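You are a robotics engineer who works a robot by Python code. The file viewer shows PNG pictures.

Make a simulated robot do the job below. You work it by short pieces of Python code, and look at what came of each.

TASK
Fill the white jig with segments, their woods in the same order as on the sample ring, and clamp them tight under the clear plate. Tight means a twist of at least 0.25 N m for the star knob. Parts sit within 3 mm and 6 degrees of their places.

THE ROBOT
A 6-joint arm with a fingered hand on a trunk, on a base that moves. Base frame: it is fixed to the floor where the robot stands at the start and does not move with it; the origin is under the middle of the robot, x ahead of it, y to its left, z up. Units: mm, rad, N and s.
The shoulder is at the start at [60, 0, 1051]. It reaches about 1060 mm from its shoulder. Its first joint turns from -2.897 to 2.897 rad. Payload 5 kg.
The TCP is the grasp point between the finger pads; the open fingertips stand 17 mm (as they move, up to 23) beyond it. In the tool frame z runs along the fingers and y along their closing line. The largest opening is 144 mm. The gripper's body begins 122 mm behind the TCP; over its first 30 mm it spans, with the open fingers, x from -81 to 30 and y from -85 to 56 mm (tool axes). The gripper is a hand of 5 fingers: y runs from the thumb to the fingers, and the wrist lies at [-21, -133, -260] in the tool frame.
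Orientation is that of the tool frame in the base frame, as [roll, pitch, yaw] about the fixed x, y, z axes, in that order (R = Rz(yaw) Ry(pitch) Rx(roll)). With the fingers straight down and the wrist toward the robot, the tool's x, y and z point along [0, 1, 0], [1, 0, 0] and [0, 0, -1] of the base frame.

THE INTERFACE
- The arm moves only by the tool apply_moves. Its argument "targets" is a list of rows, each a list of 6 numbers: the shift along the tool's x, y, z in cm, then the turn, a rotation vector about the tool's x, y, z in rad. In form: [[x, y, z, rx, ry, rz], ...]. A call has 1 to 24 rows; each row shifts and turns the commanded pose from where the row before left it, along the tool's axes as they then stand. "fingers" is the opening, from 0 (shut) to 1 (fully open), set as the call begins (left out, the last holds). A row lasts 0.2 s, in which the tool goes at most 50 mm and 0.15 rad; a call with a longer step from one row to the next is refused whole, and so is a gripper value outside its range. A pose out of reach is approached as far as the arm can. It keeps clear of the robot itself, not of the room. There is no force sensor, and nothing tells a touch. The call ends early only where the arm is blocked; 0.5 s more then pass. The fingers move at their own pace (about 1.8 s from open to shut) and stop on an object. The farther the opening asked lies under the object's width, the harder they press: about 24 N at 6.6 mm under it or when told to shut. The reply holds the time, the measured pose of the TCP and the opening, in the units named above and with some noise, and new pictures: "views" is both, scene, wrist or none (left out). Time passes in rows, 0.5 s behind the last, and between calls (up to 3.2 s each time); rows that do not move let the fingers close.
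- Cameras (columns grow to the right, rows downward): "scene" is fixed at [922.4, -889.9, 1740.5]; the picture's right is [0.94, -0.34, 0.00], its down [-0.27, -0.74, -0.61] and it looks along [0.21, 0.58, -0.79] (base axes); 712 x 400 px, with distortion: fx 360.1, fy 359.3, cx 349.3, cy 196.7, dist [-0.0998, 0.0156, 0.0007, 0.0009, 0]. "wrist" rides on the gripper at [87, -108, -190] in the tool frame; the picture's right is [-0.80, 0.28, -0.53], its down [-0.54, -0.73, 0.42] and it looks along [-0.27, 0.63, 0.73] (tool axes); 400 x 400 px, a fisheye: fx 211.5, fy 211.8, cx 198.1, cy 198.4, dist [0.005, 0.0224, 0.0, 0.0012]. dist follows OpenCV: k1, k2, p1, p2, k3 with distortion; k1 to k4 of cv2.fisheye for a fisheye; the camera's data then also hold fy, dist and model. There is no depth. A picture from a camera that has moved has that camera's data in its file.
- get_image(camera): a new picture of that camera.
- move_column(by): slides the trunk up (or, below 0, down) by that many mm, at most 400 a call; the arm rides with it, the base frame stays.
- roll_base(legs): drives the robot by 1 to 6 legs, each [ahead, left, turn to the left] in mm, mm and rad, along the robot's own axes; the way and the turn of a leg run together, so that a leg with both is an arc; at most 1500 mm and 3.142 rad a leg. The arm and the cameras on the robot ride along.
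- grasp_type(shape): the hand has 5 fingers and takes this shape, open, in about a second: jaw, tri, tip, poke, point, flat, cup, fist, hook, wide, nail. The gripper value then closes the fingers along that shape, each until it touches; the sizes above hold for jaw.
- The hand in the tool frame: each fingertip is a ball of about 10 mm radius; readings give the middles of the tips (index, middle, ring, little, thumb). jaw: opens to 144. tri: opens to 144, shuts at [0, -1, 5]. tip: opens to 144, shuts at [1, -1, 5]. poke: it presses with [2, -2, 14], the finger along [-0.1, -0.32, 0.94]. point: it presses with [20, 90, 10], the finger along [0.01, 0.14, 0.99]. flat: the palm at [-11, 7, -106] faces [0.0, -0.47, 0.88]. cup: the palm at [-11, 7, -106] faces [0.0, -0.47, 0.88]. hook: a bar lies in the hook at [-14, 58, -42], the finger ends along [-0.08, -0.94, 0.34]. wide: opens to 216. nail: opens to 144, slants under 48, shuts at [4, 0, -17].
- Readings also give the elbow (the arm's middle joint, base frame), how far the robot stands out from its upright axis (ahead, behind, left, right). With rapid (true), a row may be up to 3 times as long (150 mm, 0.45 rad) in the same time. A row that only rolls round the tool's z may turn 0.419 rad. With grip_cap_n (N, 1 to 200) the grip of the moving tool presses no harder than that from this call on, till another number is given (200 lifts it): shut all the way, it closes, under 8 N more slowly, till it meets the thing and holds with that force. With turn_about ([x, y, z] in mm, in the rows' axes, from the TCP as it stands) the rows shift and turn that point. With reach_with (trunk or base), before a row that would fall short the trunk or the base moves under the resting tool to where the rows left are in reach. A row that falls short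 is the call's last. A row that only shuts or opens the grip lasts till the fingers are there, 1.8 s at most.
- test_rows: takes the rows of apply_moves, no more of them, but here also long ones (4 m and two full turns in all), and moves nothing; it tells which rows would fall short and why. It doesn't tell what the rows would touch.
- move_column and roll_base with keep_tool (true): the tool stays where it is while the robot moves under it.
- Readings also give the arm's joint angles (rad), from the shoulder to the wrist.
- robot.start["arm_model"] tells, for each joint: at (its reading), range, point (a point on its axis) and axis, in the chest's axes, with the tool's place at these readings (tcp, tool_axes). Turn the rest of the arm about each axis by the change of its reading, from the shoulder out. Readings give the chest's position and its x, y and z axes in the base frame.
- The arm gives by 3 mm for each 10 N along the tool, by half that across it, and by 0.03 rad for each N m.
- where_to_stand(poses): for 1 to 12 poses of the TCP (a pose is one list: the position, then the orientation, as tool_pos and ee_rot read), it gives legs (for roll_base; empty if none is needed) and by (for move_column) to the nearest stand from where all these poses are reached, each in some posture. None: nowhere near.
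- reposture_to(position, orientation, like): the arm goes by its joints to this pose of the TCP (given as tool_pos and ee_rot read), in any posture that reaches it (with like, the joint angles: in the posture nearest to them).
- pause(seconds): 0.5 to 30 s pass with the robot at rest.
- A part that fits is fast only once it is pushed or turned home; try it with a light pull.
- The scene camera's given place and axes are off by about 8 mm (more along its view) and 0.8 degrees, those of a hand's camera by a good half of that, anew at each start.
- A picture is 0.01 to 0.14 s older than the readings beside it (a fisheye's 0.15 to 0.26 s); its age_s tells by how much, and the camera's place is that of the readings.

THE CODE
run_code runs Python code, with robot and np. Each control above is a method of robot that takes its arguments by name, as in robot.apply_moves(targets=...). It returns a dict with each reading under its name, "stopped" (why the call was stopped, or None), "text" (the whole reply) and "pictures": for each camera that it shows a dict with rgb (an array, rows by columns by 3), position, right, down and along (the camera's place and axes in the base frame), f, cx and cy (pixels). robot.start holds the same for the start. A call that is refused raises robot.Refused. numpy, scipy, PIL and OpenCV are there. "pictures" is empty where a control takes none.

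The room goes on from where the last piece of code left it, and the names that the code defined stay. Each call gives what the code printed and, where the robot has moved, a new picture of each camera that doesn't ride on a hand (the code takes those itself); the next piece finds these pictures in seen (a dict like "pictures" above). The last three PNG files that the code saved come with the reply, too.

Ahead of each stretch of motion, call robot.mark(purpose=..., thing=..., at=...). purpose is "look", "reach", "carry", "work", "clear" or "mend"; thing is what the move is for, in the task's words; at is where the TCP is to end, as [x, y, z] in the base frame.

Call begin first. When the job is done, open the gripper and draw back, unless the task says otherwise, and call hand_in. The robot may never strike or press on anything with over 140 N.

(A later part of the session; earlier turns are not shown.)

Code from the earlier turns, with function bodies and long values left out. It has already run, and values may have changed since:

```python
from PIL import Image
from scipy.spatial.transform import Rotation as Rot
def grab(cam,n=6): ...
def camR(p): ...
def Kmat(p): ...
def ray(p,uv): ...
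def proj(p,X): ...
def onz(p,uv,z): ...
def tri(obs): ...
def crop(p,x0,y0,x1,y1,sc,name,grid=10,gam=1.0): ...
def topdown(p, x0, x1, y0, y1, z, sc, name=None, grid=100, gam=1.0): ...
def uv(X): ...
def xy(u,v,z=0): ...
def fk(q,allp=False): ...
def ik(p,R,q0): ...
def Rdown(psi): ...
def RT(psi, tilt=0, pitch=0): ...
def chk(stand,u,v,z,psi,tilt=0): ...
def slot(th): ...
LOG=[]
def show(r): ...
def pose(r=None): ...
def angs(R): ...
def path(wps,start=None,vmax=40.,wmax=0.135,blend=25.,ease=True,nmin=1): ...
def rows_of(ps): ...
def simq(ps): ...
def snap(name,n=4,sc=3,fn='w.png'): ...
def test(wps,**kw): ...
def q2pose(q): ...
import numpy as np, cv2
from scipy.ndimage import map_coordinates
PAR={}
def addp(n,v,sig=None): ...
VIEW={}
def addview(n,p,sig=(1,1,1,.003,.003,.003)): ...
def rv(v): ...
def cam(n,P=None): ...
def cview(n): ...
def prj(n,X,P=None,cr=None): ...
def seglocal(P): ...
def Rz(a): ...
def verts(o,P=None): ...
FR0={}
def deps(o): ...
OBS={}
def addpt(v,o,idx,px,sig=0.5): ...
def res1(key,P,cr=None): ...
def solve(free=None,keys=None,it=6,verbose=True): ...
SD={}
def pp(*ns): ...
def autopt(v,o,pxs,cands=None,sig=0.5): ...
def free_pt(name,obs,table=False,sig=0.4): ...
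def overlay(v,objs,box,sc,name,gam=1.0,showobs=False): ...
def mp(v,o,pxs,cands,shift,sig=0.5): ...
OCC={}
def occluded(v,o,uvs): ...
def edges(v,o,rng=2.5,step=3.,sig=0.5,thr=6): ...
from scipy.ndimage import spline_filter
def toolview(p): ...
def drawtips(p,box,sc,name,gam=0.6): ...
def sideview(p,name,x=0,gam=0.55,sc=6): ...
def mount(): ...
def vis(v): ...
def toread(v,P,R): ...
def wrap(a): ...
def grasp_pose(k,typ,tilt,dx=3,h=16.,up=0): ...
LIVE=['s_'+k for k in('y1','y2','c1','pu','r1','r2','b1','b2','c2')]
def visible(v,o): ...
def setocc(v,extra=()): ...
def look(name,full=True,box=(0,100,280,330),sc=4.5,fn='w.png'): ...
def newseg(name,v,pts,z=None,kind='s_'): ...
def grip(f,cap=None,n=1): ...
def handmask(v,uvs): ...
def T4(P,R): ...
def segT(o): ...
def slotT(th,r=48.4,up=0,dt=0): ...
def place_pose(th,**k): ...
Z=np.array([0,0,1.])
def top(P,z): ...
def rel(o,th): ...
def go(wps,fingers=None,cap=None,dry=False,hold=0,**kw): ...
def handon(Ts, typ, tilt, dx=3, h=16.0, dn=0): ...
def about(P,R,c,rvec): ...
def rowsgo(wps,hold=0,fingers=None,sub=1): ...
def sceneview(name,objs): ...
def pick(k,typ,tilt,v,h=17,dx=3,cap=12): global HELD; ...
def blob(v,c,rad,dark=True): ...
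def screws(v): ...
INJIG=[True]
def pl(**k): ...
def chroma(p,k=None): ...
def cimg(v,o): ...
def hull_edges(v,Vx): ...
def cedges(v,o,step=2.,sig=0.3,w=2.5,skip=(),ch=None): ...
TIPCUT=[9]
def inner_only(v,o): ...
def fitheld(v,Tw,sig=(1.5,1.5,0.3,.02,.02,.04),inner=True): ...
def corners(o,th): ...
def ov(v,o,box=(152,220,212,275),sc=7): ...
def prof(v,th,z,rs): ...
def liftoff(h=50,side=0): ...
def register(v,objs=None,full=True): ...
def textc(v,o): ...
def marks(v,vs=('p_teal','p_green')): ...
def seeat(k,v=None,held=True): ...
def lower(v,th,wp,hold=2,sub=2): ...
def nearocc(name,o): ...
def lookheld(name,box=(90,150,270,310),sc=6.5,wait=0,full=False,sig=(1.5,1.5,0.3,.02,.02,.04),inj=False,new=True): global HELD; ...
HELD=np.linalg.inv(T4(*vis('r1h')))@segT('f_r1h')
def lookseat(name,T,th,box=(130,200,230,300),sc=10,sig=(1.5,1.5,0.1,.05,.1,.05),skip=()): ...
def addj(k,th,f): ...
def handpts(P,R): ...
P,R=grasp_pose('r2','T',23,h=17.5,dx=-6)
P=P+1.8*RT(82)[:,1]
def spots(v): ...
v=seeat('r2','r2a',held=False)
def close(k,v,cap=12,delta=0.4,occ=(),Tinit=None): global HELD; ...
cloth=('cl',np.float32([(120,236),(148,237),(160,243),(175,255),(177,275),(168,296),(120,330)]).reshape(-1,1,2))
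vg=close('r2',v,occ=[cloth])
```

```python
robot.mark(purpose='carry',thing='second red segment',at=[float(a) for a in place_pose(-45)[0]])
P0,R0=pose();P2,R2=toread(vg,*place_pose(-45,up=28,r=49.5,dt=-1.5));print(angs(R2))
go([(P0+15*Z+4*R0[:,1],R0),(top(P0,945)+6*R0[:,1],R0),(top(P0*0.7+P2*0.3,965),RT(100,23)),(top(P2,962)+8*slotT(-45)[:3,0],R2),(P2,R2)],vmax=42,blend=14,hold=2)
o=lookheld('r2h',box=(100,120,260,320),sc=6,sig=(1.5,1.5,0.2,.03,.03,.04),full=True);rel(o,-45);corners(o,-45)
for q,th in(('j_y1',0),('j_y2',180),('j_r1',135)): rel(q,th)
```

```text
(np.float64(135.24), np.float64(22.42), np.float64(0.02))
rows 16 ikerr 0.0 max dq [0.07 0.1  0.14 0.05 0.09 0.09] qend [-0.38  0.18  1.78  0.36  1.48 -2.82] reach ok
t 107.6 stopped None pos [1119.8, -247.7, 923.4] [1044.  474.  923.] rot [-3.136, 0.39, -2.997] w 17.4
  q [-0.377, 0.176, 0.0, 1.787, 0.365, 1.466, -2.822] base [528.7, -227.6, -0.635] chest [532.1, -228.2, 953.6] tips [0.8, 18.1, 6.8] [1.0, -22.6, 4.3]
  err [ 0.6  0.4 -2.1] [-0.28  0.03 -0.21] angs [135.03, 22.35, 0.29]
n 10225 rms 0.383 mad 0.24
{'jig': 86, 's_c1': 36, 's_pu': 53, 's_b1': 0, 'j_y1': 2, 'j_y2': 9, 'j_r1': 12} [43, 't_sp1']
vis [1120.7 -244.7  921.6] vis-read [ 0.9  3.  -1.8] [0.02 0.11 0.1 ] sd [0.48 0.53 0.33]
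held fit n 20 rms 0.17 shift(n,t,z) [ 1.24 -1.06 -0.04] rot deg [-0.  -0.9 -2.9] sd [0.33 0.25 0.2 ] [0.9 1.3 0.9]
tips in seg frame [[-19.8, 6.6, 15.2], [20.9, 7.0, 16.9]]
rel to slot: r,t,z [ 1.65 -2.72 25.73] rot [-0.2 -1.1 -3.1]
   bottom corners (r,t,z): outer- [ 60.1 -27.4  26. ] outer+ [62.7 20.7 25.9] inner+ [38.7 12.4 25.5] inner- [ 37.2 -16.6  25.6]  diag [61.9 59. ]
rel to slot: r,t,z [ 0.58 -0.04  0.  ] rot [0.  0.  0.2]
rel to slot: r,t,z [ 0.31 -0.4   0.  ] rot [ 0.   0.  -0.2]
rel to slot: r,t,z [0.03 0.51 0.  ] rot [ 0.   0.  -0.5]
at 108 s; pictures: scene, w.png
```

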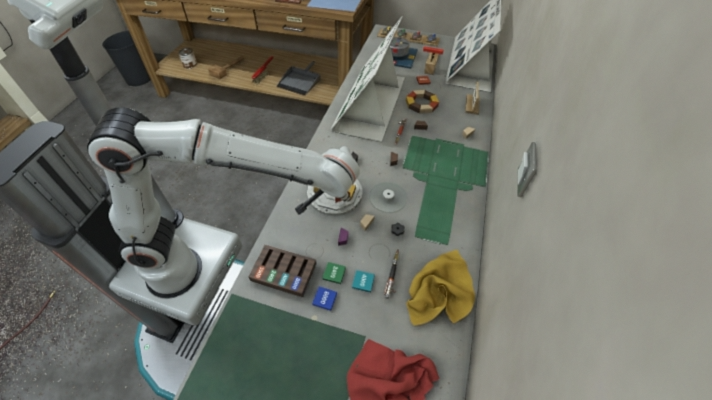

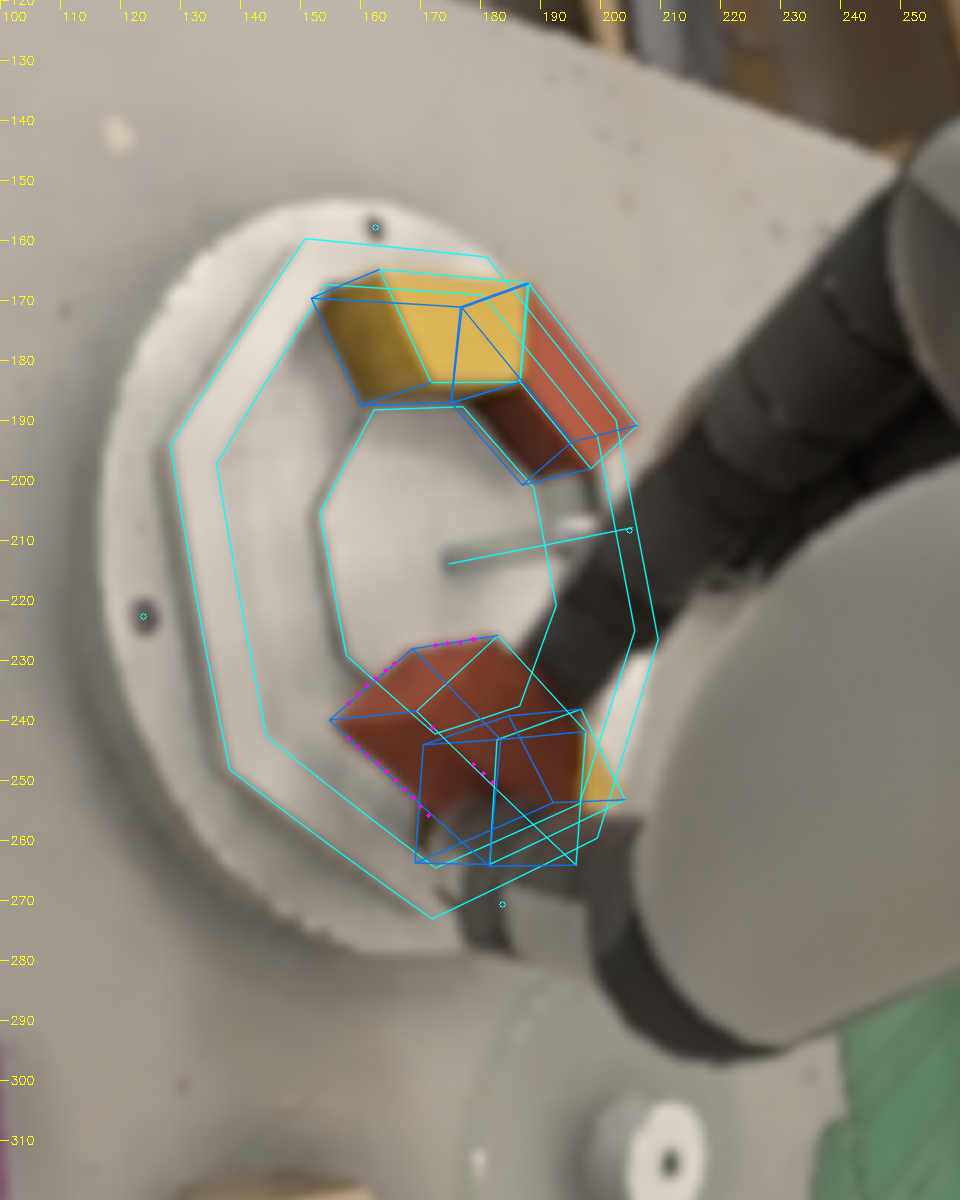

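```python
def spl(v):
    p=VIEW[v]
    for c_ in range(3):
        if 'sp%d'%c_ not in p: p['sp%d'%c_]=spline_filter(p['rgb'][...,c_])
    return [p['sp%d'%c_] for c_ in range(3)]
def cedges(v,o,step=2.,sig=0.3,w=2.25,skip=(),ch=None):
    Vx=verts(o);E,cen=hull_edges(v,Vx);C=spl(v)
    I=[];Jx=[];T=[];UV=[];N=[];s=np.arange(-w-0.75,w+0.76,0.25)
    p=VIEW[v];tip=None
    if p['model']=='fisheye' and p.get('held'): tip=proj(toolview(p),np.array(p['r']['fingertips'])[0])[0]
    for i,j in E:
        if (i,j) in skip or (o[:2]=='j_' and min(i,j)>3): continue
        q=prj(v,Vx[[i,j]]);L=np.linalg.norm(q[1]-q[0]);m=3.0
        if L<2*m+1 or L>200: continue
        n=max(1,int((L-2*m)/step));t=(m+(np.arange(n)+.5)/n*(L-2*m))/L
        if o[:2]=='j_' and j==i+4: t=t[t<0.55]
        if not len(t): continue
        X=Vx[i]+t[:,None]*(Vx[j]-Vx[i]);u=prj(v,X);d=prj(v,X+0.01*(Vx[j]-Vx[i]))-u;d/=np.linalg.norm(d,axis=1,keepdims=True);nn=np.c_[-d[:,1],d[:,0]];nn*=np.sign(((u-cen)*nn).sum(1))[:,None]
        ok=~(occluded(v,o,u)|occluded(v,o,u-2.5*nn)|occluded(v,o,u+1*nn))
        if tip is not None and o[0]=='f' and TIPCUT[0]: ok&=np.linalg.norm(u-tip-[1,-1],axis=1)>TIPCUT[0]
        for a in np.where(ok)[0]:
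            c=u[a].copy();good=True
            for it in range(3):
                Gd=c+s[:,None]*nn[a];pr=np.stack([map_coordinates(Ck,[Gd[:,1],Gd[:,0]],order=3,prefilter=False,mode='nearest') for Ck in C],1)
                ci=pr[:4].mean(0);co=pr[-4:].mean(0);e=co/np.linalg.norm(co);dv=ci-e*(ci@e);mg=np.linalg.norm(dv)
                if mg<4.5: good=False;break
                f=pr@dv/mg**2;of=np.trapezoid(f[3:-3],s[3:-3])-w;c=c+np.clip(of,-1.5,1.5)*nn[a]
            if good and abs(of)<0.3 and f.max()<1.25 and f.min()>-0.2 and np.linalg.norm(c-u[a])<3: I.append(i);Jx.append(j);T.append(t[a]);UV.append(c);N.append(nn[a])
    OBS[(v,o,'c')]=dict(i=np.array(I,int),j=np.array(Jx,int),t=np.array(T),uv=np.array(UV).reshape(-1,2),n=np.array(N).reshape(-1,2),sig=sig)
    return len(I)
OCC['r2h']=[]
Tw=segT('f_r2h').copy()
o,HELD=fitheld('r2h',Tw,(1.5,1.5,0.2,.03,.03,.04));rel(o,-45);corners(o,-45)
Image.fromarray(ov('r2h',o,(140,210,230,290),10)).save('g.png');crop(VIEW['r2h'],140,210,230,290,10,'a.png',gam=0.7);
```

```text
held fit n 23 rms 0.26 shift(n,t,z) [ 0.08 -0.13 -0.05] rot deg [-0.8 -0.2 -0.1] sd [0.27 0.24 0.2 ] [0.9 1.  0.8]
rel to slot: r,t,z [ 1.72 -2.86 25.68] rot [-1.1 -1.3 -3.2]
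   bottom corners (r,t,z): outer- [ 60.1 -27.6  26.4] outer+ [62.8 20.6 25.5] inner+ [38.8 12.3 25.2] inner- [ 37.2 -16.7  25.7]  diag [62.  58.9]
at 108 s; pictures: g.png, a.png
```

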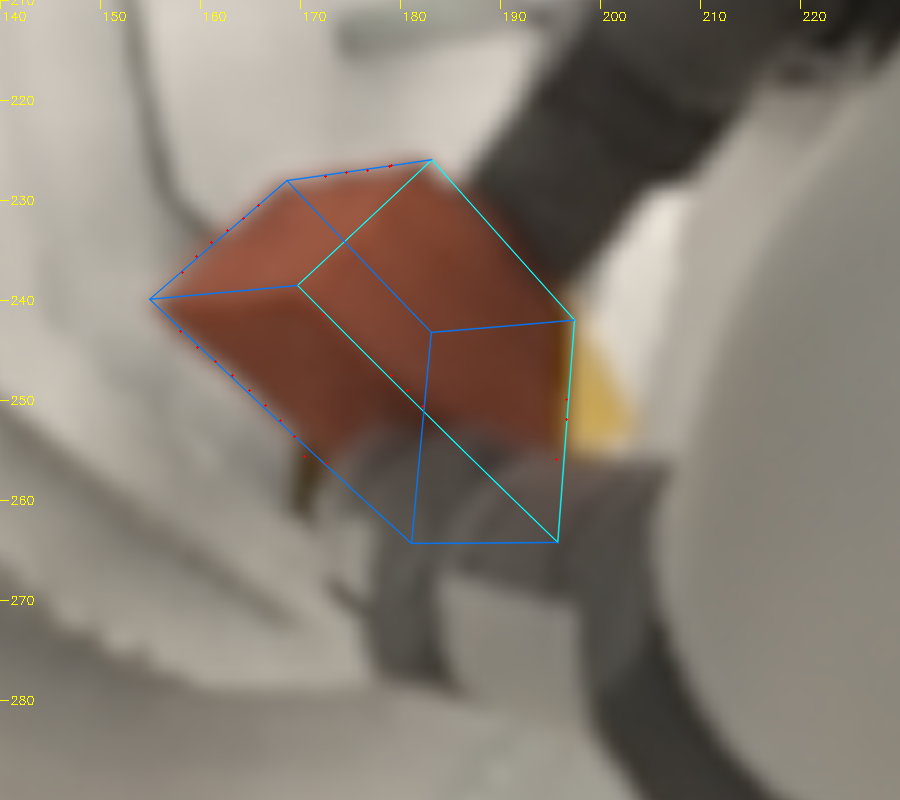

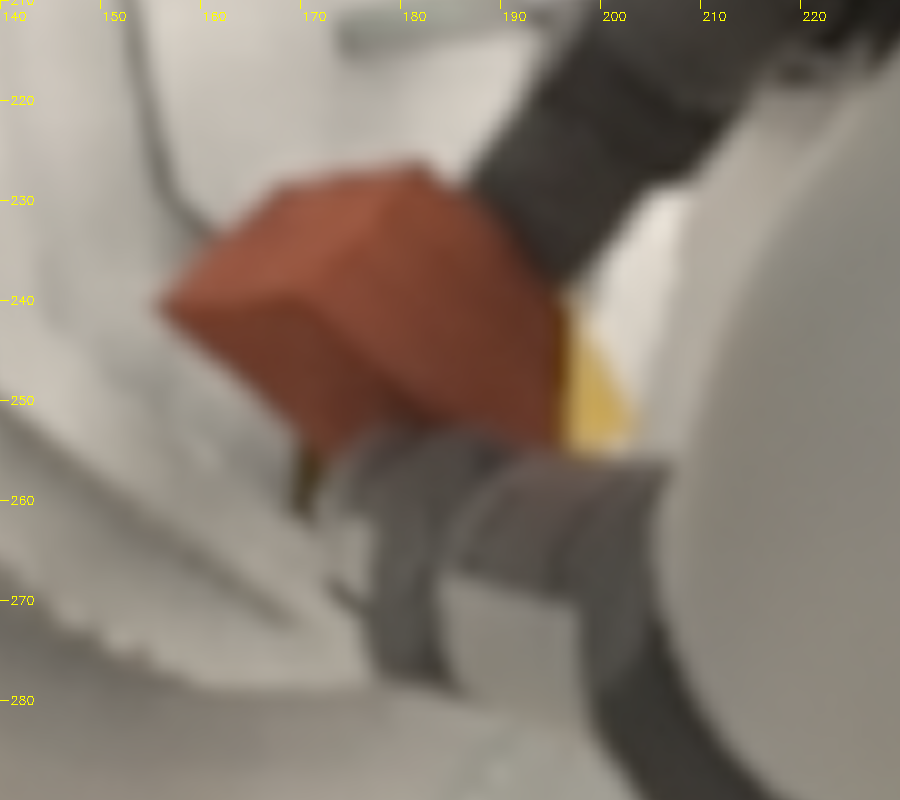

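```python
import inspect
print(pose())
```

```text
(array([1119.8, -247.7,  923.4]), array([[-0.91525734, -0.14198303,  0.37702098],
       [-0.13326954,  0.98985558,  0.04924598],
       [-0.38018842, -0.00517267, -0.9248946 ]]))
at 108 s; pictures: none, as the robot has not moved
```

```python
lower('r2h',-45,[(49.3,-1.2,24),(48.5,-0.8,15),(48.1,-0.2,9)])
o=lookheld('r2i',sig=(.8,.5,.2,.01,.01,.02));rel(o,-45);corners(o,-45)
```

```text
t 109.3 stopped None pos [1121.1, -246.9, 905.4] [1045.  475.  905.] rot [3.122, 0.413, -2.946] w 17.4
  q [-0.365, 0.218, 0.0, 1.789, 0.386, 1.489, -2.925] base [528.7, -227.6, -0.635] chest [532.1, -228.1, 953.6] tips [0.8, 18.1, 6.8] [1.0, -22.6, 4.3]
  err [-0.6 -1.  -1.5] [ 0.09 -0.22  0.32]
{'jig': 62, 's_c1': 37, 's_pu': 59, 's_b1': 0, 'j_y1': 0, 'j_y2': 9, 'j_r1': 11} [43, 't_sp1']
vis [1122.4 -244.6  904.3] vis-read [ 1.3  2.3 -1.1] [ 0.07  0.23 -0.06] sd [0.2  0.2  0.23]
held fit n 26 rms 0.21 shift(n,t,z) [-0.28  0.12 -0.06] rot deg [-0.2  0.1  1.1] sd [0.2  0.21 0.18] [0.5 0.5 0.7]
tips in seg frame [[-19.5, 6.7, 15.5], [21.3, 6.3, 17.1]]
rel to slot: r,t,z [ 1.4  -0.48  8.22] rot [-0.1  0.2  1.2]
   bottom corners (r,t,z): outer- [ 61.6 -24.3   8.2] outer+ [60.6 23.9  8.1] inner+ [37.4 13.8  8.2] inner- [ 38.  -15.3   8.3]  diag [60.8 59.7]
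at 109 s; pictures: scene, w.png
```

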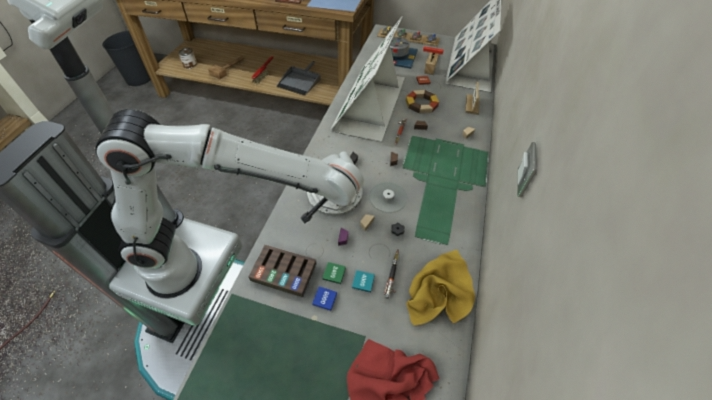

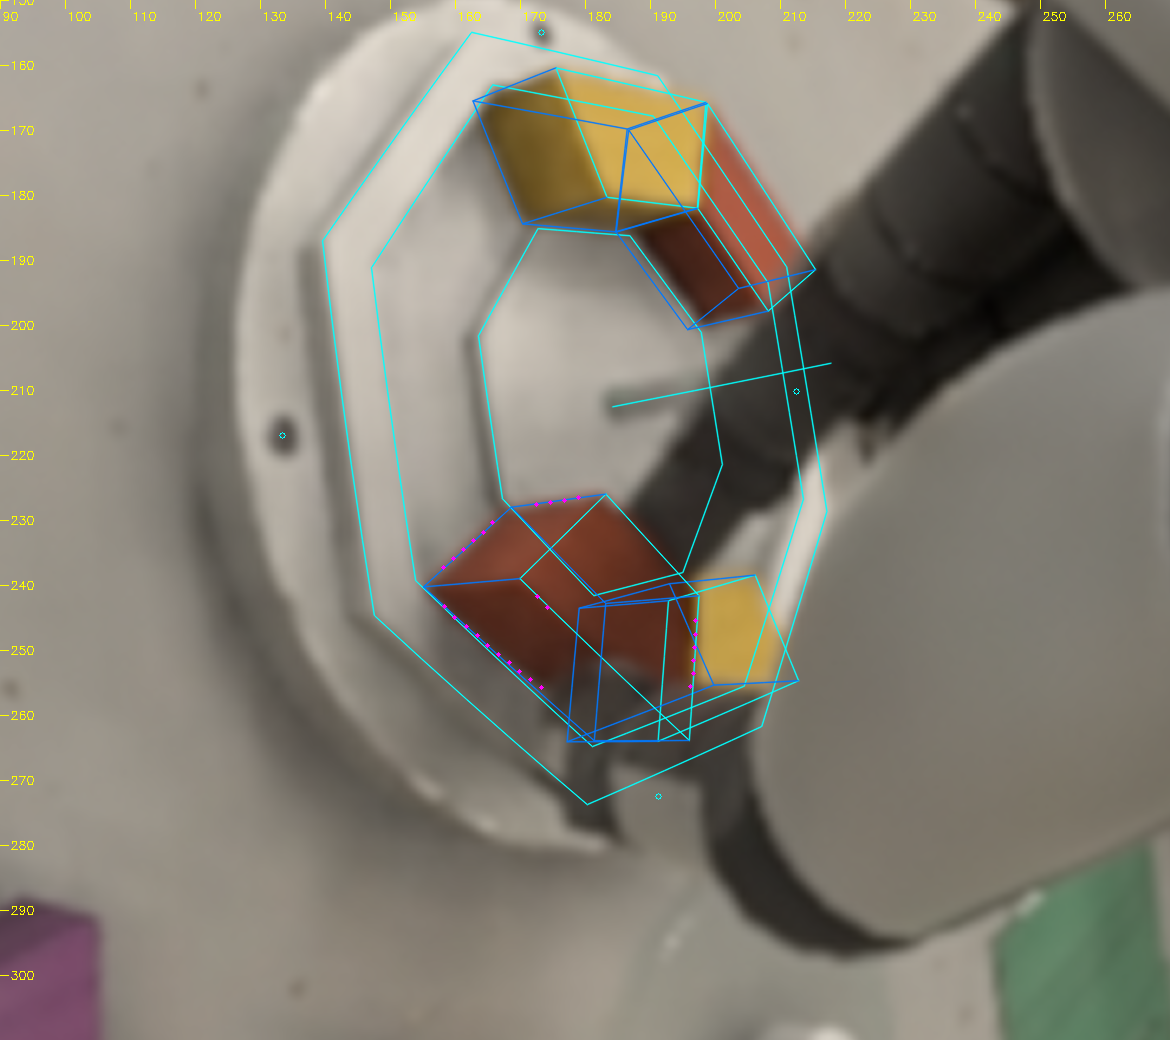

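```python
lower('r2i',-45,[(48.1,-0.3,7.5),(48.1,-0.3,5),(48.2,-0.3,1.2)])
o=lookheld('r2j',sig=(.6,.4,.2,.015,.015,.02),inj=True);rel(o,-45);corners(o,-45)
```

```text
t 111.0 stopped None pos [1122.8, -243.5, 900.5] [1044.  479.  900.] rot [3.13, 0.415, -2.971] w 17.1
  q [-0.37, 0.209, 0.0, 1.815, 0.412, 1.442, -2.906] base [528.7, -227.6, -0.635] chest [532.2, -228.0, 953.7] tips [0.8, 18.1, 6.8] [1.1, -20.7, 3.8]
  err [1.7 2.2 2.1] [-0.17 -0.02 -0.37]
{'jig': 61, 's_c1': 41, 's_pu': 61, 's_b1': 0, 'j_y1': 2, 'j_y2': 8, 'j_r1': 10} [43, 't_sp1']
vis [1122.8 -242.9  898.9] vis-read [-0.   0.6 -1.6] [0.21 0.1  0.15] sd [0.19 0.2  0.24]
held fit n 15 rms 0.11 shift(n,t,z) [-0.13  0.03  0.  ] rot deg [-0.8 -0.6  0.4] sd [0.21 0.28 0.18] [0.7 0.7 0.9]
tips in seg frame [[-19.2, 6.6, 15.8], [19.7, 5.6, 17.4]]
rel to slot: r,t,z [-0.32  0.23  2.82] rot [-0.6 -0.7  0.2]
   bottom corners (r,t,z): outer- [ 59.5 -23.9   3.2] outer+ [59.3 24.4  2.7] inner+ [35.9 14.7  2.5] inner- [ 36.  -14.4   2.8]  diag [58.9 59.2]
at 111 s; pictures: scene, w.png
```

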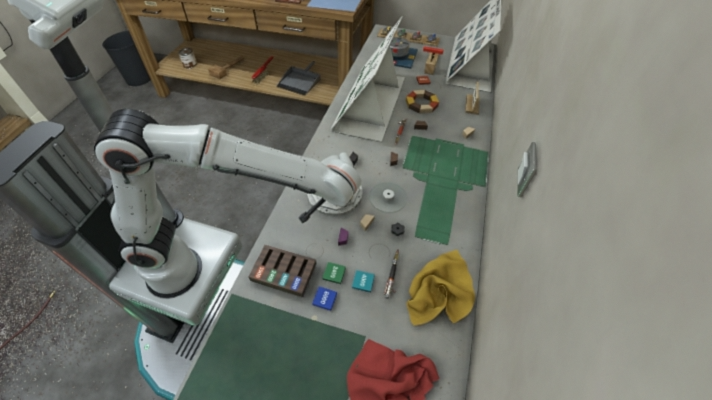

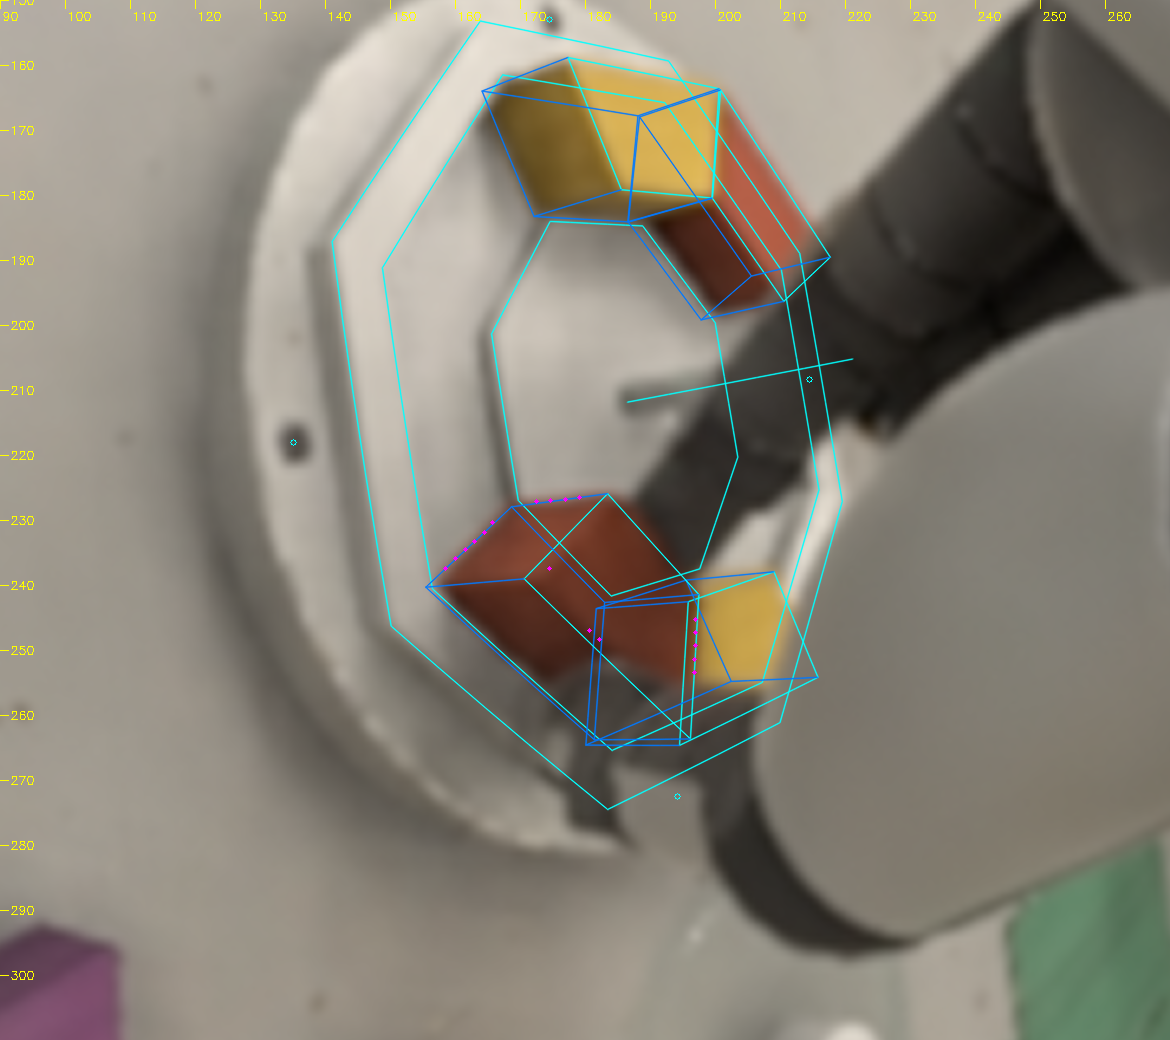

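```python
P0,R0=pose()
robot.mark(purpose='clear',thing='second red segment',at=[float(a) for a in P0+48*Z])
rowsgo([(P0+1.2*Z,R0)],fingers=0.225,hold=2)
f=lookseat('r2k',slotT(-45,r=48.2),-45)
```

```text
t 112.1 stopped None pos [1121.7, -247.0, 899.9] [1046.  475.  900.] rot [3.127, 0.418, -2.969] w 32.3
  q [-0.367, 0.211, 0.0, 1.813, 0.408, 1.447, -2.911] base [528.7, -227.7, -0.635] chest [532.1, -228.7, 953.6] tips [0.9, 22.2, 4.5] [-0.1, -27.8, 4.4]
  err [-1.1 -3.5 -1.8] [ 0.18 -0.14  0.18]
vis [1122.7 -245.2  898.1] vis-read [ 1.   1.8 -1.8]
held fit n 17 rms 0.14 shift(n,t,z) [-2.27  2.32  0.02] rot deg [-4.7  1.5 -1.2] sd [0.22 0.45 0.1 ] [1.1 1.  1.2]
rel to slot: r,t,z [-2.07  2.32  0.02] rot [-4.7  1.5 -1.2]
   bottom corners (r,t,z): outer- [ 57.2 -22.    1.7] outer+ [58.1 26.1 -2.3] inner+ [34.5 17.1 -0.9] inner- [ 33.9 -11.9   1.5]  diag [56.  59.6]
tips in slot [[26.5, 5.4, 19.6], [76.5, 7.2, 19.4]]
at 112 s; pictures: scene, w.png
```

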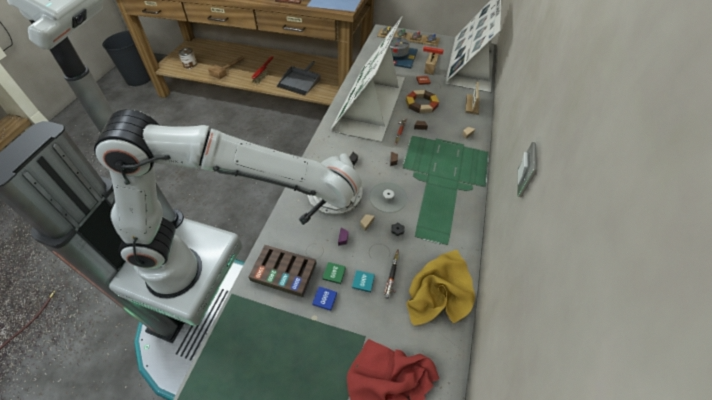

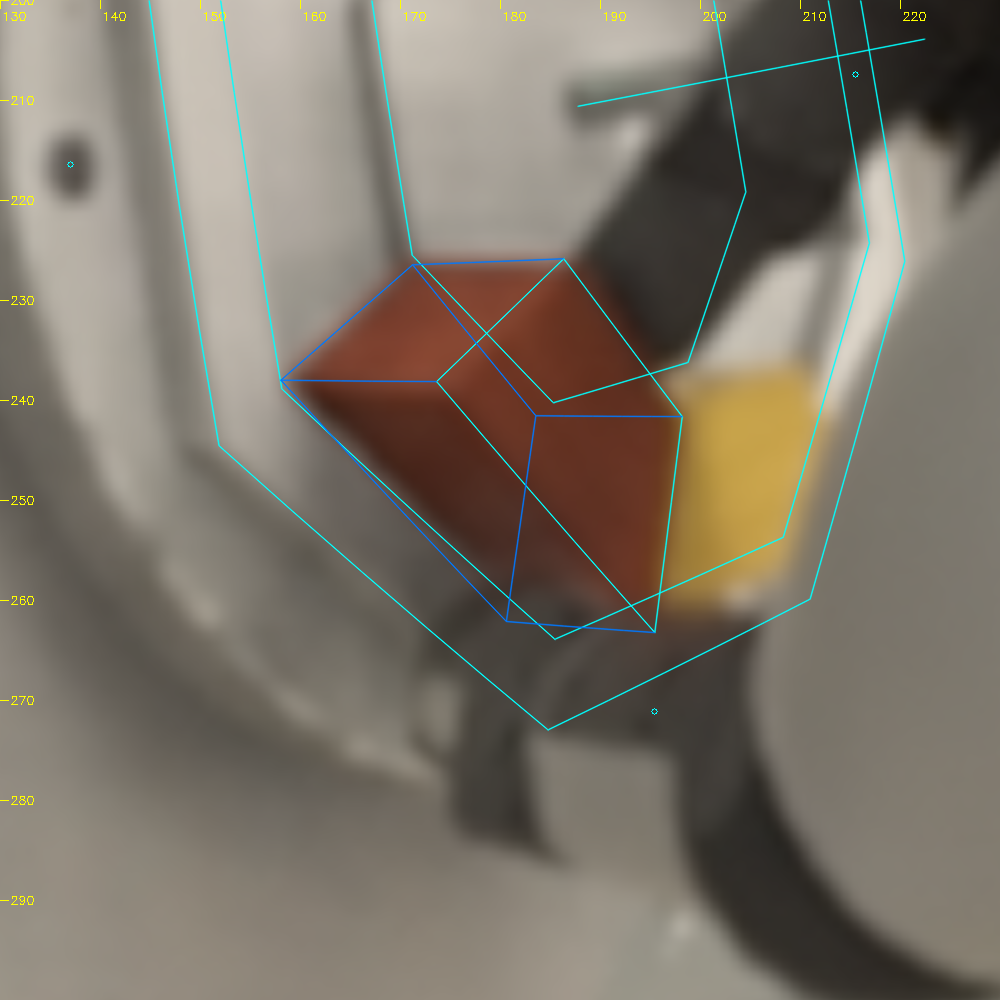

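```python
def hyp(name,T,box=(145,210,215,280),sc=8):
    FR0['f_h']=T[:3,:3];addp('f_h',np.r_[T[:3,3],0,0,0]);im=ov(name,'f_h',box,sc);del PAR['f_h'];return im
f=lookseat('r2l',slotT(-45,r=48.2),-45,sig=(1.0,0.7,2,.05,.05,.05))
ims=[hyp('r2l',slotT(-45,r=48.8)),ov('r2l',f,(145,210,215,280),8),ov('r2j','f_r2j',(145,210,215,280),8)]
Image.fromarray(np.hstack(ims)).save('h.png')
```

```text
vis [1122.7 -245.4  898.1] vis-read [ 1.   1.6 -1.8]
held fit n 20 rms 0.16 shift(n,t,z) [-0.54  0.01  2.35] rot deg [-6.   2.7 -0.1] sd [0.54 0.58 0.61] [1.5 1.  1.5]
rel to slot: r,t,z [-0.34  0.01  2.35] rot [-6.   2.7 -0.1]
   bottom corners (r,t,z): outer- [ 59.4 -24.    4.3] outer+ [59.4 24.  -0.7] inner+ [35.9 14.5  1.4] inner- [ 35.9 -14.4   4.4]  diag [59.  58.9]
tips in slot [[26.7, 5.3, 19.6], [76.7, 7.1, 19.4]]
at 112 s; pictures: w.png, h.png
```

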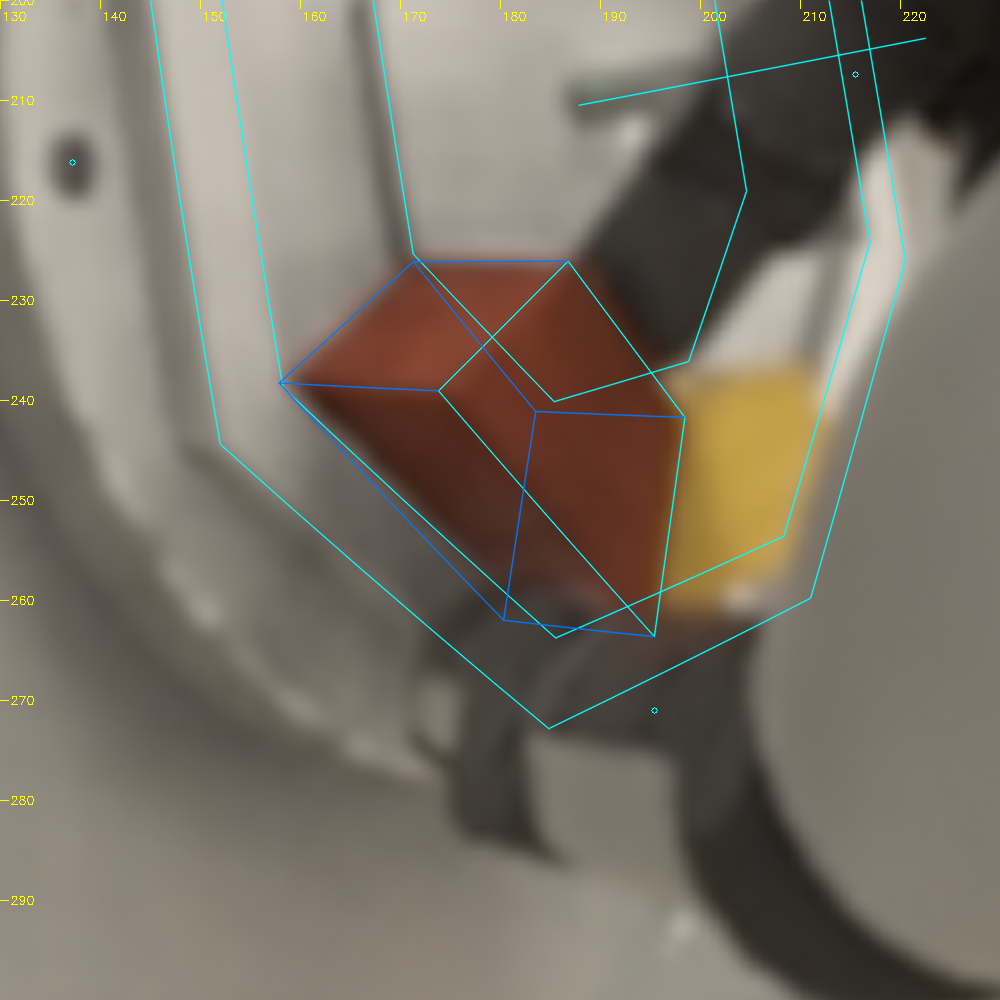

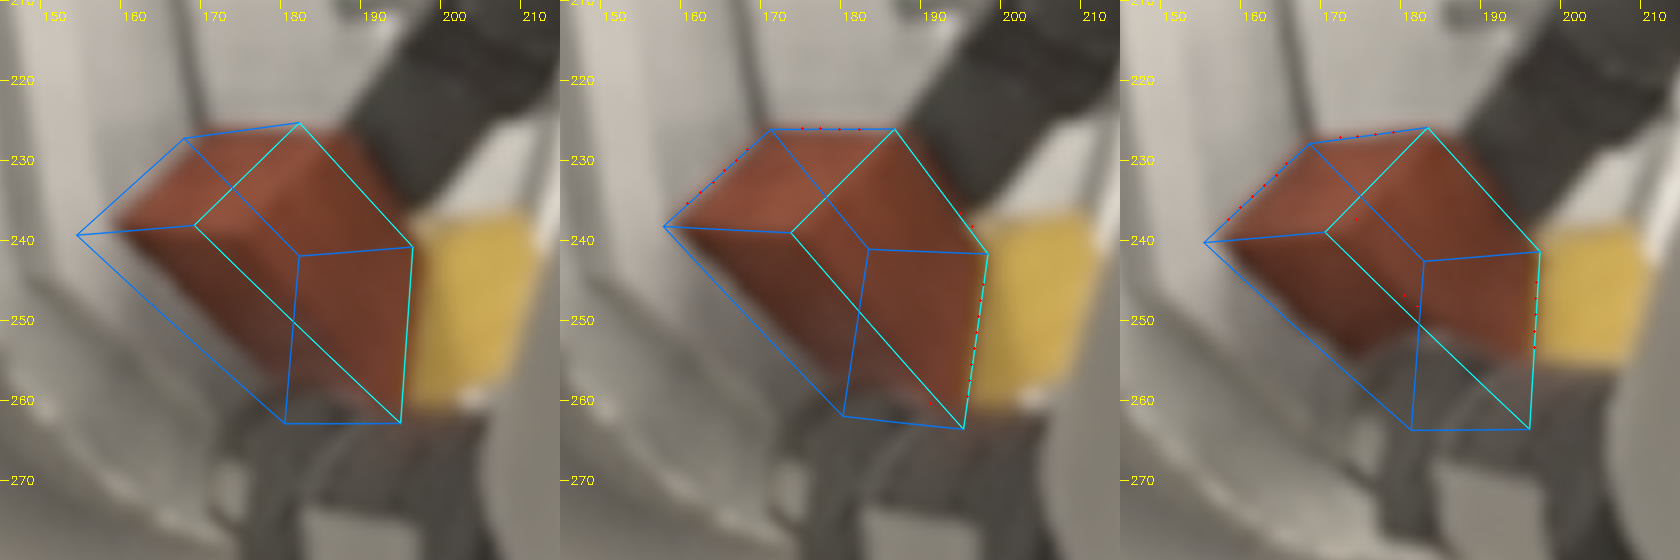

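```python
p=snap('r2m',n=10,fn=None)
a=p['rgb'].astype(np.float32)
c=a[205:285,140:220]
c=cv2.resize(c,None,fx=12,fy=12,interpolation=cv2.INTER_LANCZOS4)
bl=cv2.GaussianBlur(c,(0,0),12);c=np.clip(c+1.2*(c-bl),0,255)
c=(255*(c/255)**0.7).astype(np.uint8)
Image.fromarray(c).save('h.png')
print([ (l.get('time'),np.round(np.array(l['fingertips'])[[0,4]],1).tolist()) for l in LOG[-40:] if abs(l.get('gripper_width',l.get('opening',0))-31)<4] if isinstance(LOG[-1],dict) else LOG[-1])
print(LOG[-1].keys())
print(PAR['jd'],PAR['j_y1'],PAR['jig'])
```

```text
[(None, [[0.3, 24.4, 6.7], [-1.6, -19.8, 2.7]]), (None, [[0.3, 24.4, 6.7], [-2.1, -21.0, 2.0]]), (None, [[0.9, 26.5, 6.3], [0.1, -27.0, 3.9]]), (None, [[0.0, 27.1, 5.6], [0.7, -28.1, 3.6]]), (None, [[0.0, 27.1, 5.6], [0.7, -28.1, 3.6]]), (None, [[-0.1, 25.8, 6.8], [-0.3, -27.0, 3.3]]), (None, [[-0.1, 25.8, 6.8], [-0.3, -27.0, 3.3]]), (None, [[-0.3, 27.6, 6.0], [0.1, -27.9, 4.5]]), (None, [[-0.3, 27.6, 6.0], [0.1, -27.9, 4.5]]), (None, [[0.6, 27.8, 5.9], [-0.1, -29.9, 4.6]]), (None, [[0.6, 27.8, 5.9], [-0.1, -29.9, 4.6]]), (None, [[0.9, 22.2, 4.5], [-0.1, -27.8, 4.4]])]
dict_keys(['stopped', 'text', 'time_s', 'tool_pos', 'ee_rot', 'gripper_width', 'shape', 'fingertips', 'joint angles', 'elbow', "joints allow a turn about the tool's z of", 'trunk travel left (down, up)', 'robot x, y, heading', 'stands out', 'chest position', 'chest axes', 'pictures'])
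[34.79441743 61.00112963 70.77458044 77.84561189 17.79883799 20.80419312
 13.95818342 67.12242971 13.75718299] [ 1.14959902e+03 -2.26253540e+02 -6.21940442e-01] [ 1.11022019e+03 -1.97800640e+02 -6.24872896e-01]
at 112 s; pictures: h.png
```

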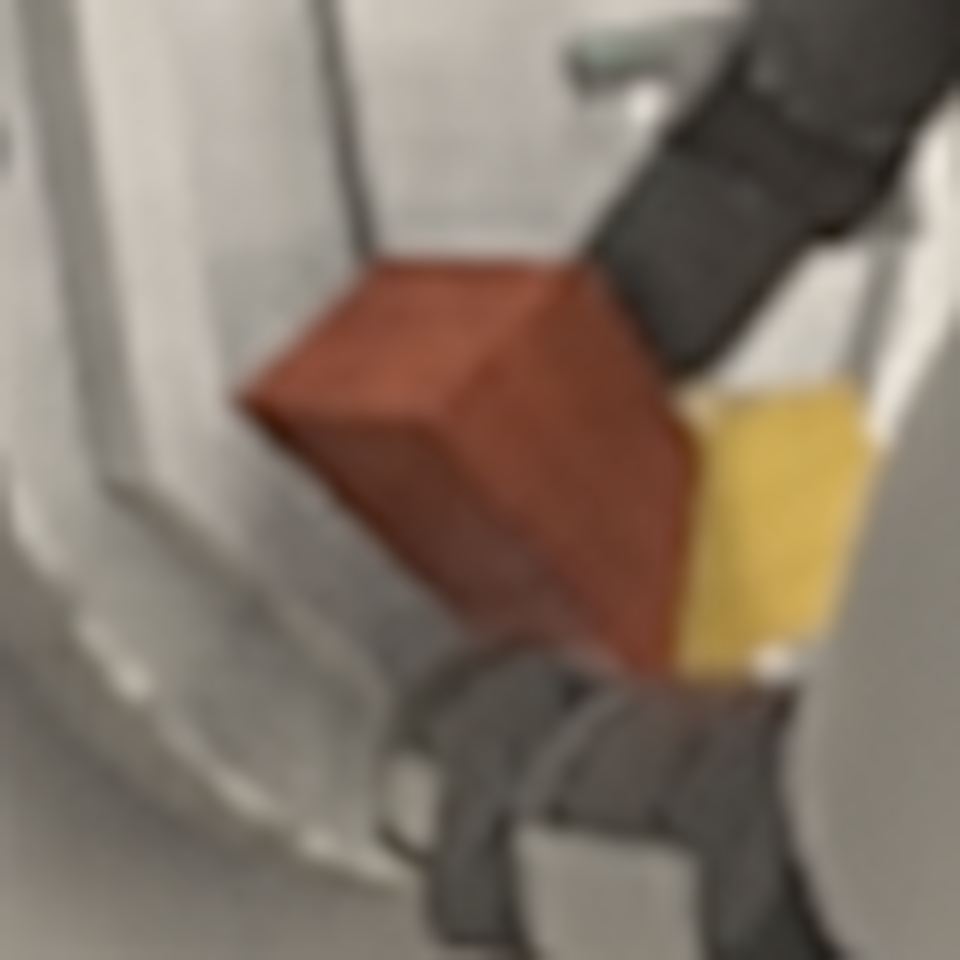

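```python
P0,R0=pose()
rowsgo([(P0+3*Z,R0)],hold=2)
f=lookseat('r2n',slotT(-45,r=48.2),-45,sig=(1.0,0.7,2,.05,.05,.05))
```

```text
t 113.3 stopped None pos [1120.0, -249.0, 902.1] [1045.  473.  902.] rot [3.131, 0.416, -2.96] w 31.1
  q [-0.363, 0.209, 0.0, 1.81, 0.401, 1.457, -2.918] base [528.7, -227.6, -0.635] chest [532.4, -229.3, 951.7] tips [0.8, 25.8, 6.0] [0.3, -26.6, 4.2]
  err [-1.7 -2.  -0.8] [-0.23  0.08  0.42]
vis [1121.7 -247.4  899.8] vis-read [ 1.7  1.6 -2.3]
held fit n 18 rms 0.09 shift(n,t,z) [-0.11  0.22  1.55] rot deg [-3.9  1.2 -0. ] sd [0.54 0.58 0.61] [1.6 1.2 1.5]
rel to slot: r,t,z [0.09 0.22 1.55] rot [-3.9  1.2 -0. ]
   bottom corners (r,t,z): outer- [ 59.8 -23.9   2.9] outer+ [59.8 24.3 -0.3] inner+ [36.4 14.8  0.8] inner- [ 36.4 -14.3   2.8]  diag [59.2 59.5]
tips in slot [[24.9, 4.4, 19.9], [77.3, 5.5, 21.1]]
at 113 s; pictures: scene, w.png
```

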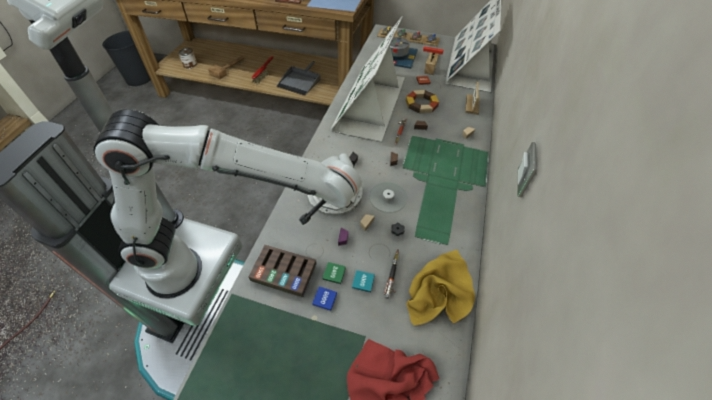

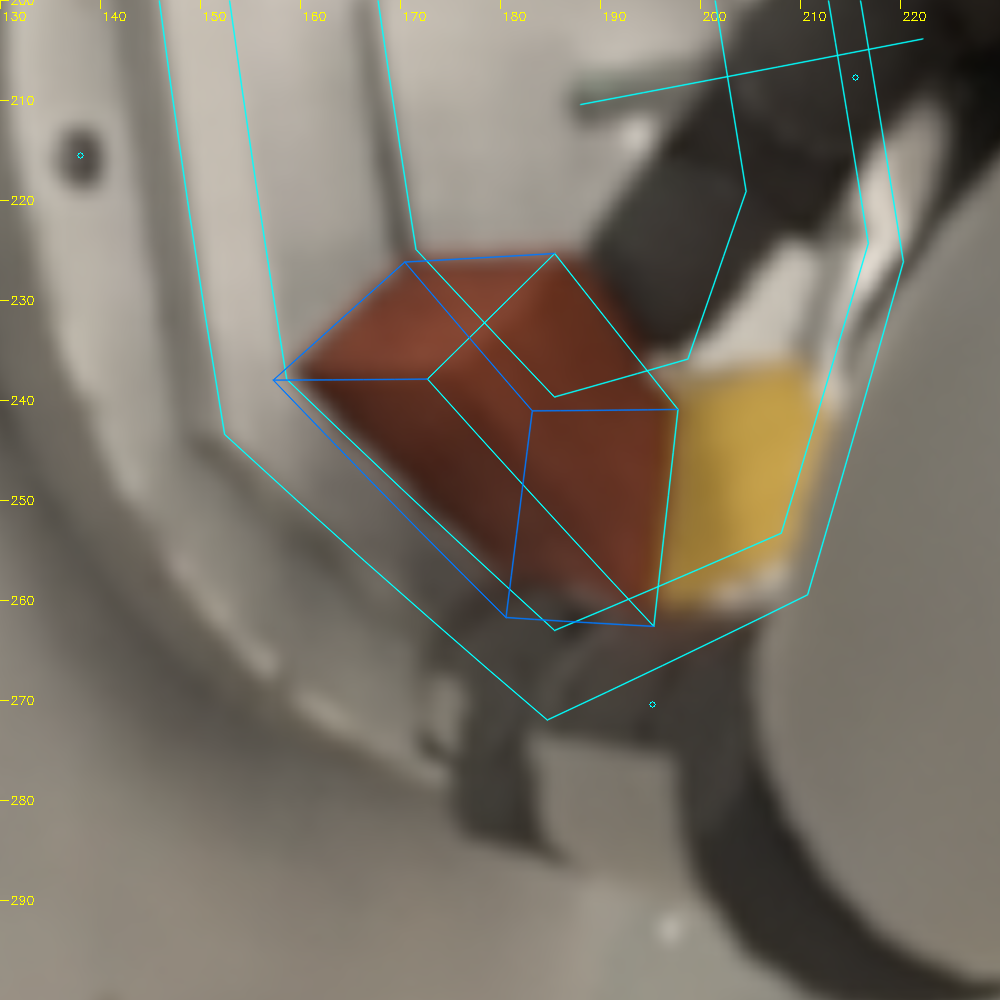

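```python
from scipy.optimize import least_squares
def segpose(th,r,t,z,roll,pitch,yaw):
    T=slotT(th,r=r,dt=t,up=z).copy();T[:3,:3]=T[:3,:3]@Rot.from_rotvec(np.radians([roll,pitch,yaw])).as_matrix();return T
def vertsT(T):
    FR0['f_h']=T[:3,:3];addp('f_h',np.r_[T[:3,3],0,0,0]);X=verts('f_h');del PAR['f_h'];return X
print((np.c_[vertsT(slotT(-45,r=0)),np.ones(8)]@np.linalg.inv(slotT(-45,r=0)).T)[:,:3].round(1))
p=snap('r2o',n=10,fn=None);img=p['rgb'].astype(np.float32)
from scipy.ndimage import map_coordinates
def prof(a,b,fr=(0.25,0.75),n=7,w=4):
    a=np.array(a);b=np.array(b);d=(b-a)/np.linalg.norm(b-a);nn=np.array([-d[1],d[0]]);s=np.arange(-w,w+.01,.25)
    pts=np.array([[a+(b-a)*t+nn*k for k in s] for t in np.linspace(*fr,n)])
    v=np.stack([map_coordinates(img[...,c],[pts[...,1],pts[...,0]],order=3) for c in range(3)],-1)
    return s,v,nn
uvv=prj('r2n',verts('f_r2n'));print(uvv.round(1))
for i,j in[(0,3),(0,4),(3,7),(4,7),(0,1),(1,2),(2,3)]:
    s,v,nn=prof(uvv[i],uvv[j]);out=[]
    for h in(v[:3].mean(0),v[4:].mean(0)):
        g=np.linalg.norm(np.gradient(h,axis=0),axis=1);gr=np.linalg.norm(np.gradient(np.c_[h[:,0]-h[:,1],h[:,1]-h[:,2]],axis=0),axis=1)
        out.append((float(s[g.argmax()]),round(float(g.max()),1),float(s[gr.argmax()])))
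    print((i,j),nn.round(2),out)
H1=segpose(-45,49.3,0,3.4,-8,-2,0);H2=segpose(-45,47.5,0,2.2,-5.5,2,-1.5)
Image.fromarray(np.hstack([hyp('r2n',H1),hyp('r2n',H2)])).save('h.png')
```

```text
[[ 11.7 -24.1  21. ]
 [ 11.7  24.1  21. ]
 [-11.7  14.6  21. ]
 [-11.7 -14.6  21. ]
 [ 11.7 -24.1   0. ]
 [ 11.7  24.1   0. ]
 [-11.7  14.6   0. ]
 [-11.7 -14.6   0. ]]
[[172.7 237.9]
 [195.3 262.6]
 [197.8 240.9]
 [185.4 225.3]
 [157.3 238. ]
 [180.6 261.7]
 [183.2 241. ]
 [170.4 226.2]]
(0, 3) [0.7  0.71] [(1.5, 3.3, 1.5), (-4.0, 5.1, -4.0)]
(0, 4) [-0.01 -1.  ] [(0.5, 4.0, 0.25), (-2.5, 7.3, -0.5)]
(3, 7) [-0.06 -1.  ] [(0.25, 13.4, 0.0), (0.25, 13.1, 0.0)]
(4, 7) [0.67 0.74] [(0.25, 12.3, 0.25), (0.0, 11.5, 0.0)]
(0, 1) [-0.74  0.68] [(-2.0, 2.2, -1.75), (4.0, 2.0, 4.0)]
(1, 2) [0.99 0.11] [(0.0, 8.1, 0.0), (0.25, 7.7, 0.0)]
(2, 3) [ 0.78 -0.62] [(2.25, 3.9, 0.5), (1.25, 4.0, 1.25)]
at 113 s; pictures: h.png
```

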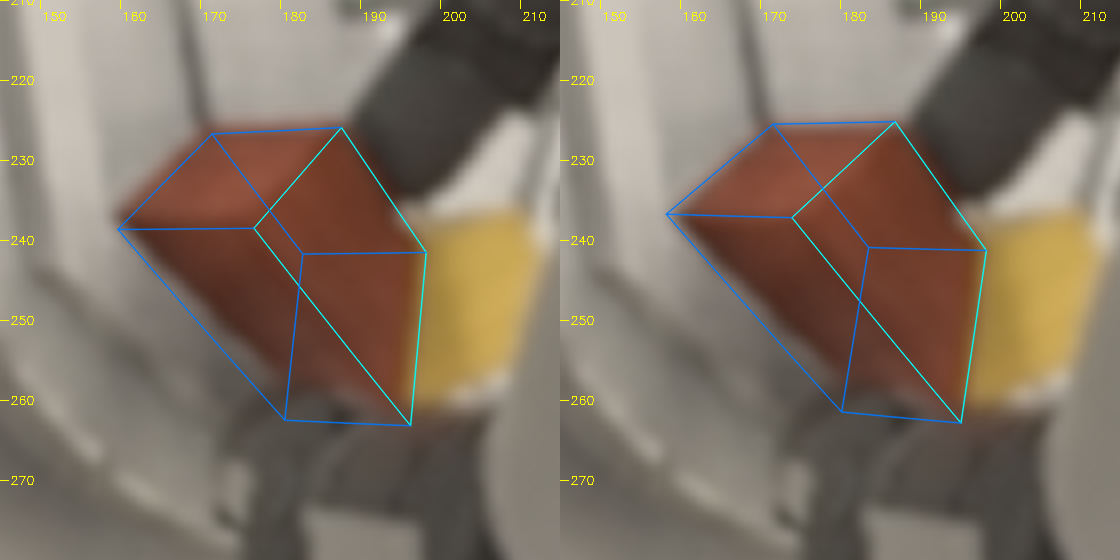

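```python
def tipto(view,th,rtz,tip=None,R=None):
    Pv,Rv=vis(view);tip=np.array(VIEW[view]['r']['fingertips'][0]) if tip is None else tip
    X=(slotT(th,r=0)@np.r_[rtz,1])[:3];R=Rv if R is None else R
    return toread(view,X-R@tip,R)
w=[tipto('r2n',-45,q) for q in[(25.3,4,27),(27.5,2.5,37),(38,-4,41),(47.3,-9.5,39),(47.5,-10,34.5),(48.3,-10,32),(49.5,-10,30.3)]]
robot.mark(purpose='mend',thing='second red segment',at=[float(a) for a in w[-1][0]])
rowsgo(w,hold=2)
f=lookseat('r2p',slotT(-45,r=48.2),-45,sig=(1.0,0.7,2,.05,.05,.05),box=(130,180,230,280))
```

```text
t 115.1 stopped None pos [1111.5, -271.6, 913.3] [1052.  450.  913.] rot [3.127, 0.416, -2.969] w 32.4
  q [-0.311, 0.19, 0.0, 1.805, 0.363, 1.52, -2.951] base [528.7, -227.6, -0.635] chest [533.1, -229.2, 952.8] tips [0.3, 27.6, 6.2] [0.3, -26.6, 4.2]
  err [1.8 4.  0.8] [ 0.21  0.04 -0.42]
vis [1111.4 -269.5  914.6] vis-read [-0.1  2.1  1.3]
held fit n 16 rms 0.16 shift(n,t,z) [-0.51  0.11  0.62] rot deg [-0.3 -2.9  1.3] sd [0.54 0.58 0.61] [1.3 1.5 1.1]
rel to slot: r,t,z [-0.31  0.11  0.62] rot [-0.3 -2.9  1.3]
   bottom corners (r,t,z): outer- [ 59.9 -23.8   1.3] outer+ [58.9 24.5  1.1] inner+ [35.7 14.4 -0. ] inner- [ 36.3 -14.7   0.1]  diag [59.2 58.9]
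tips in slot [[43.2, -8.6, 35.0], [97.4, -8.4, 35.9]]
at 115 s; pictures: scene, w.png
```

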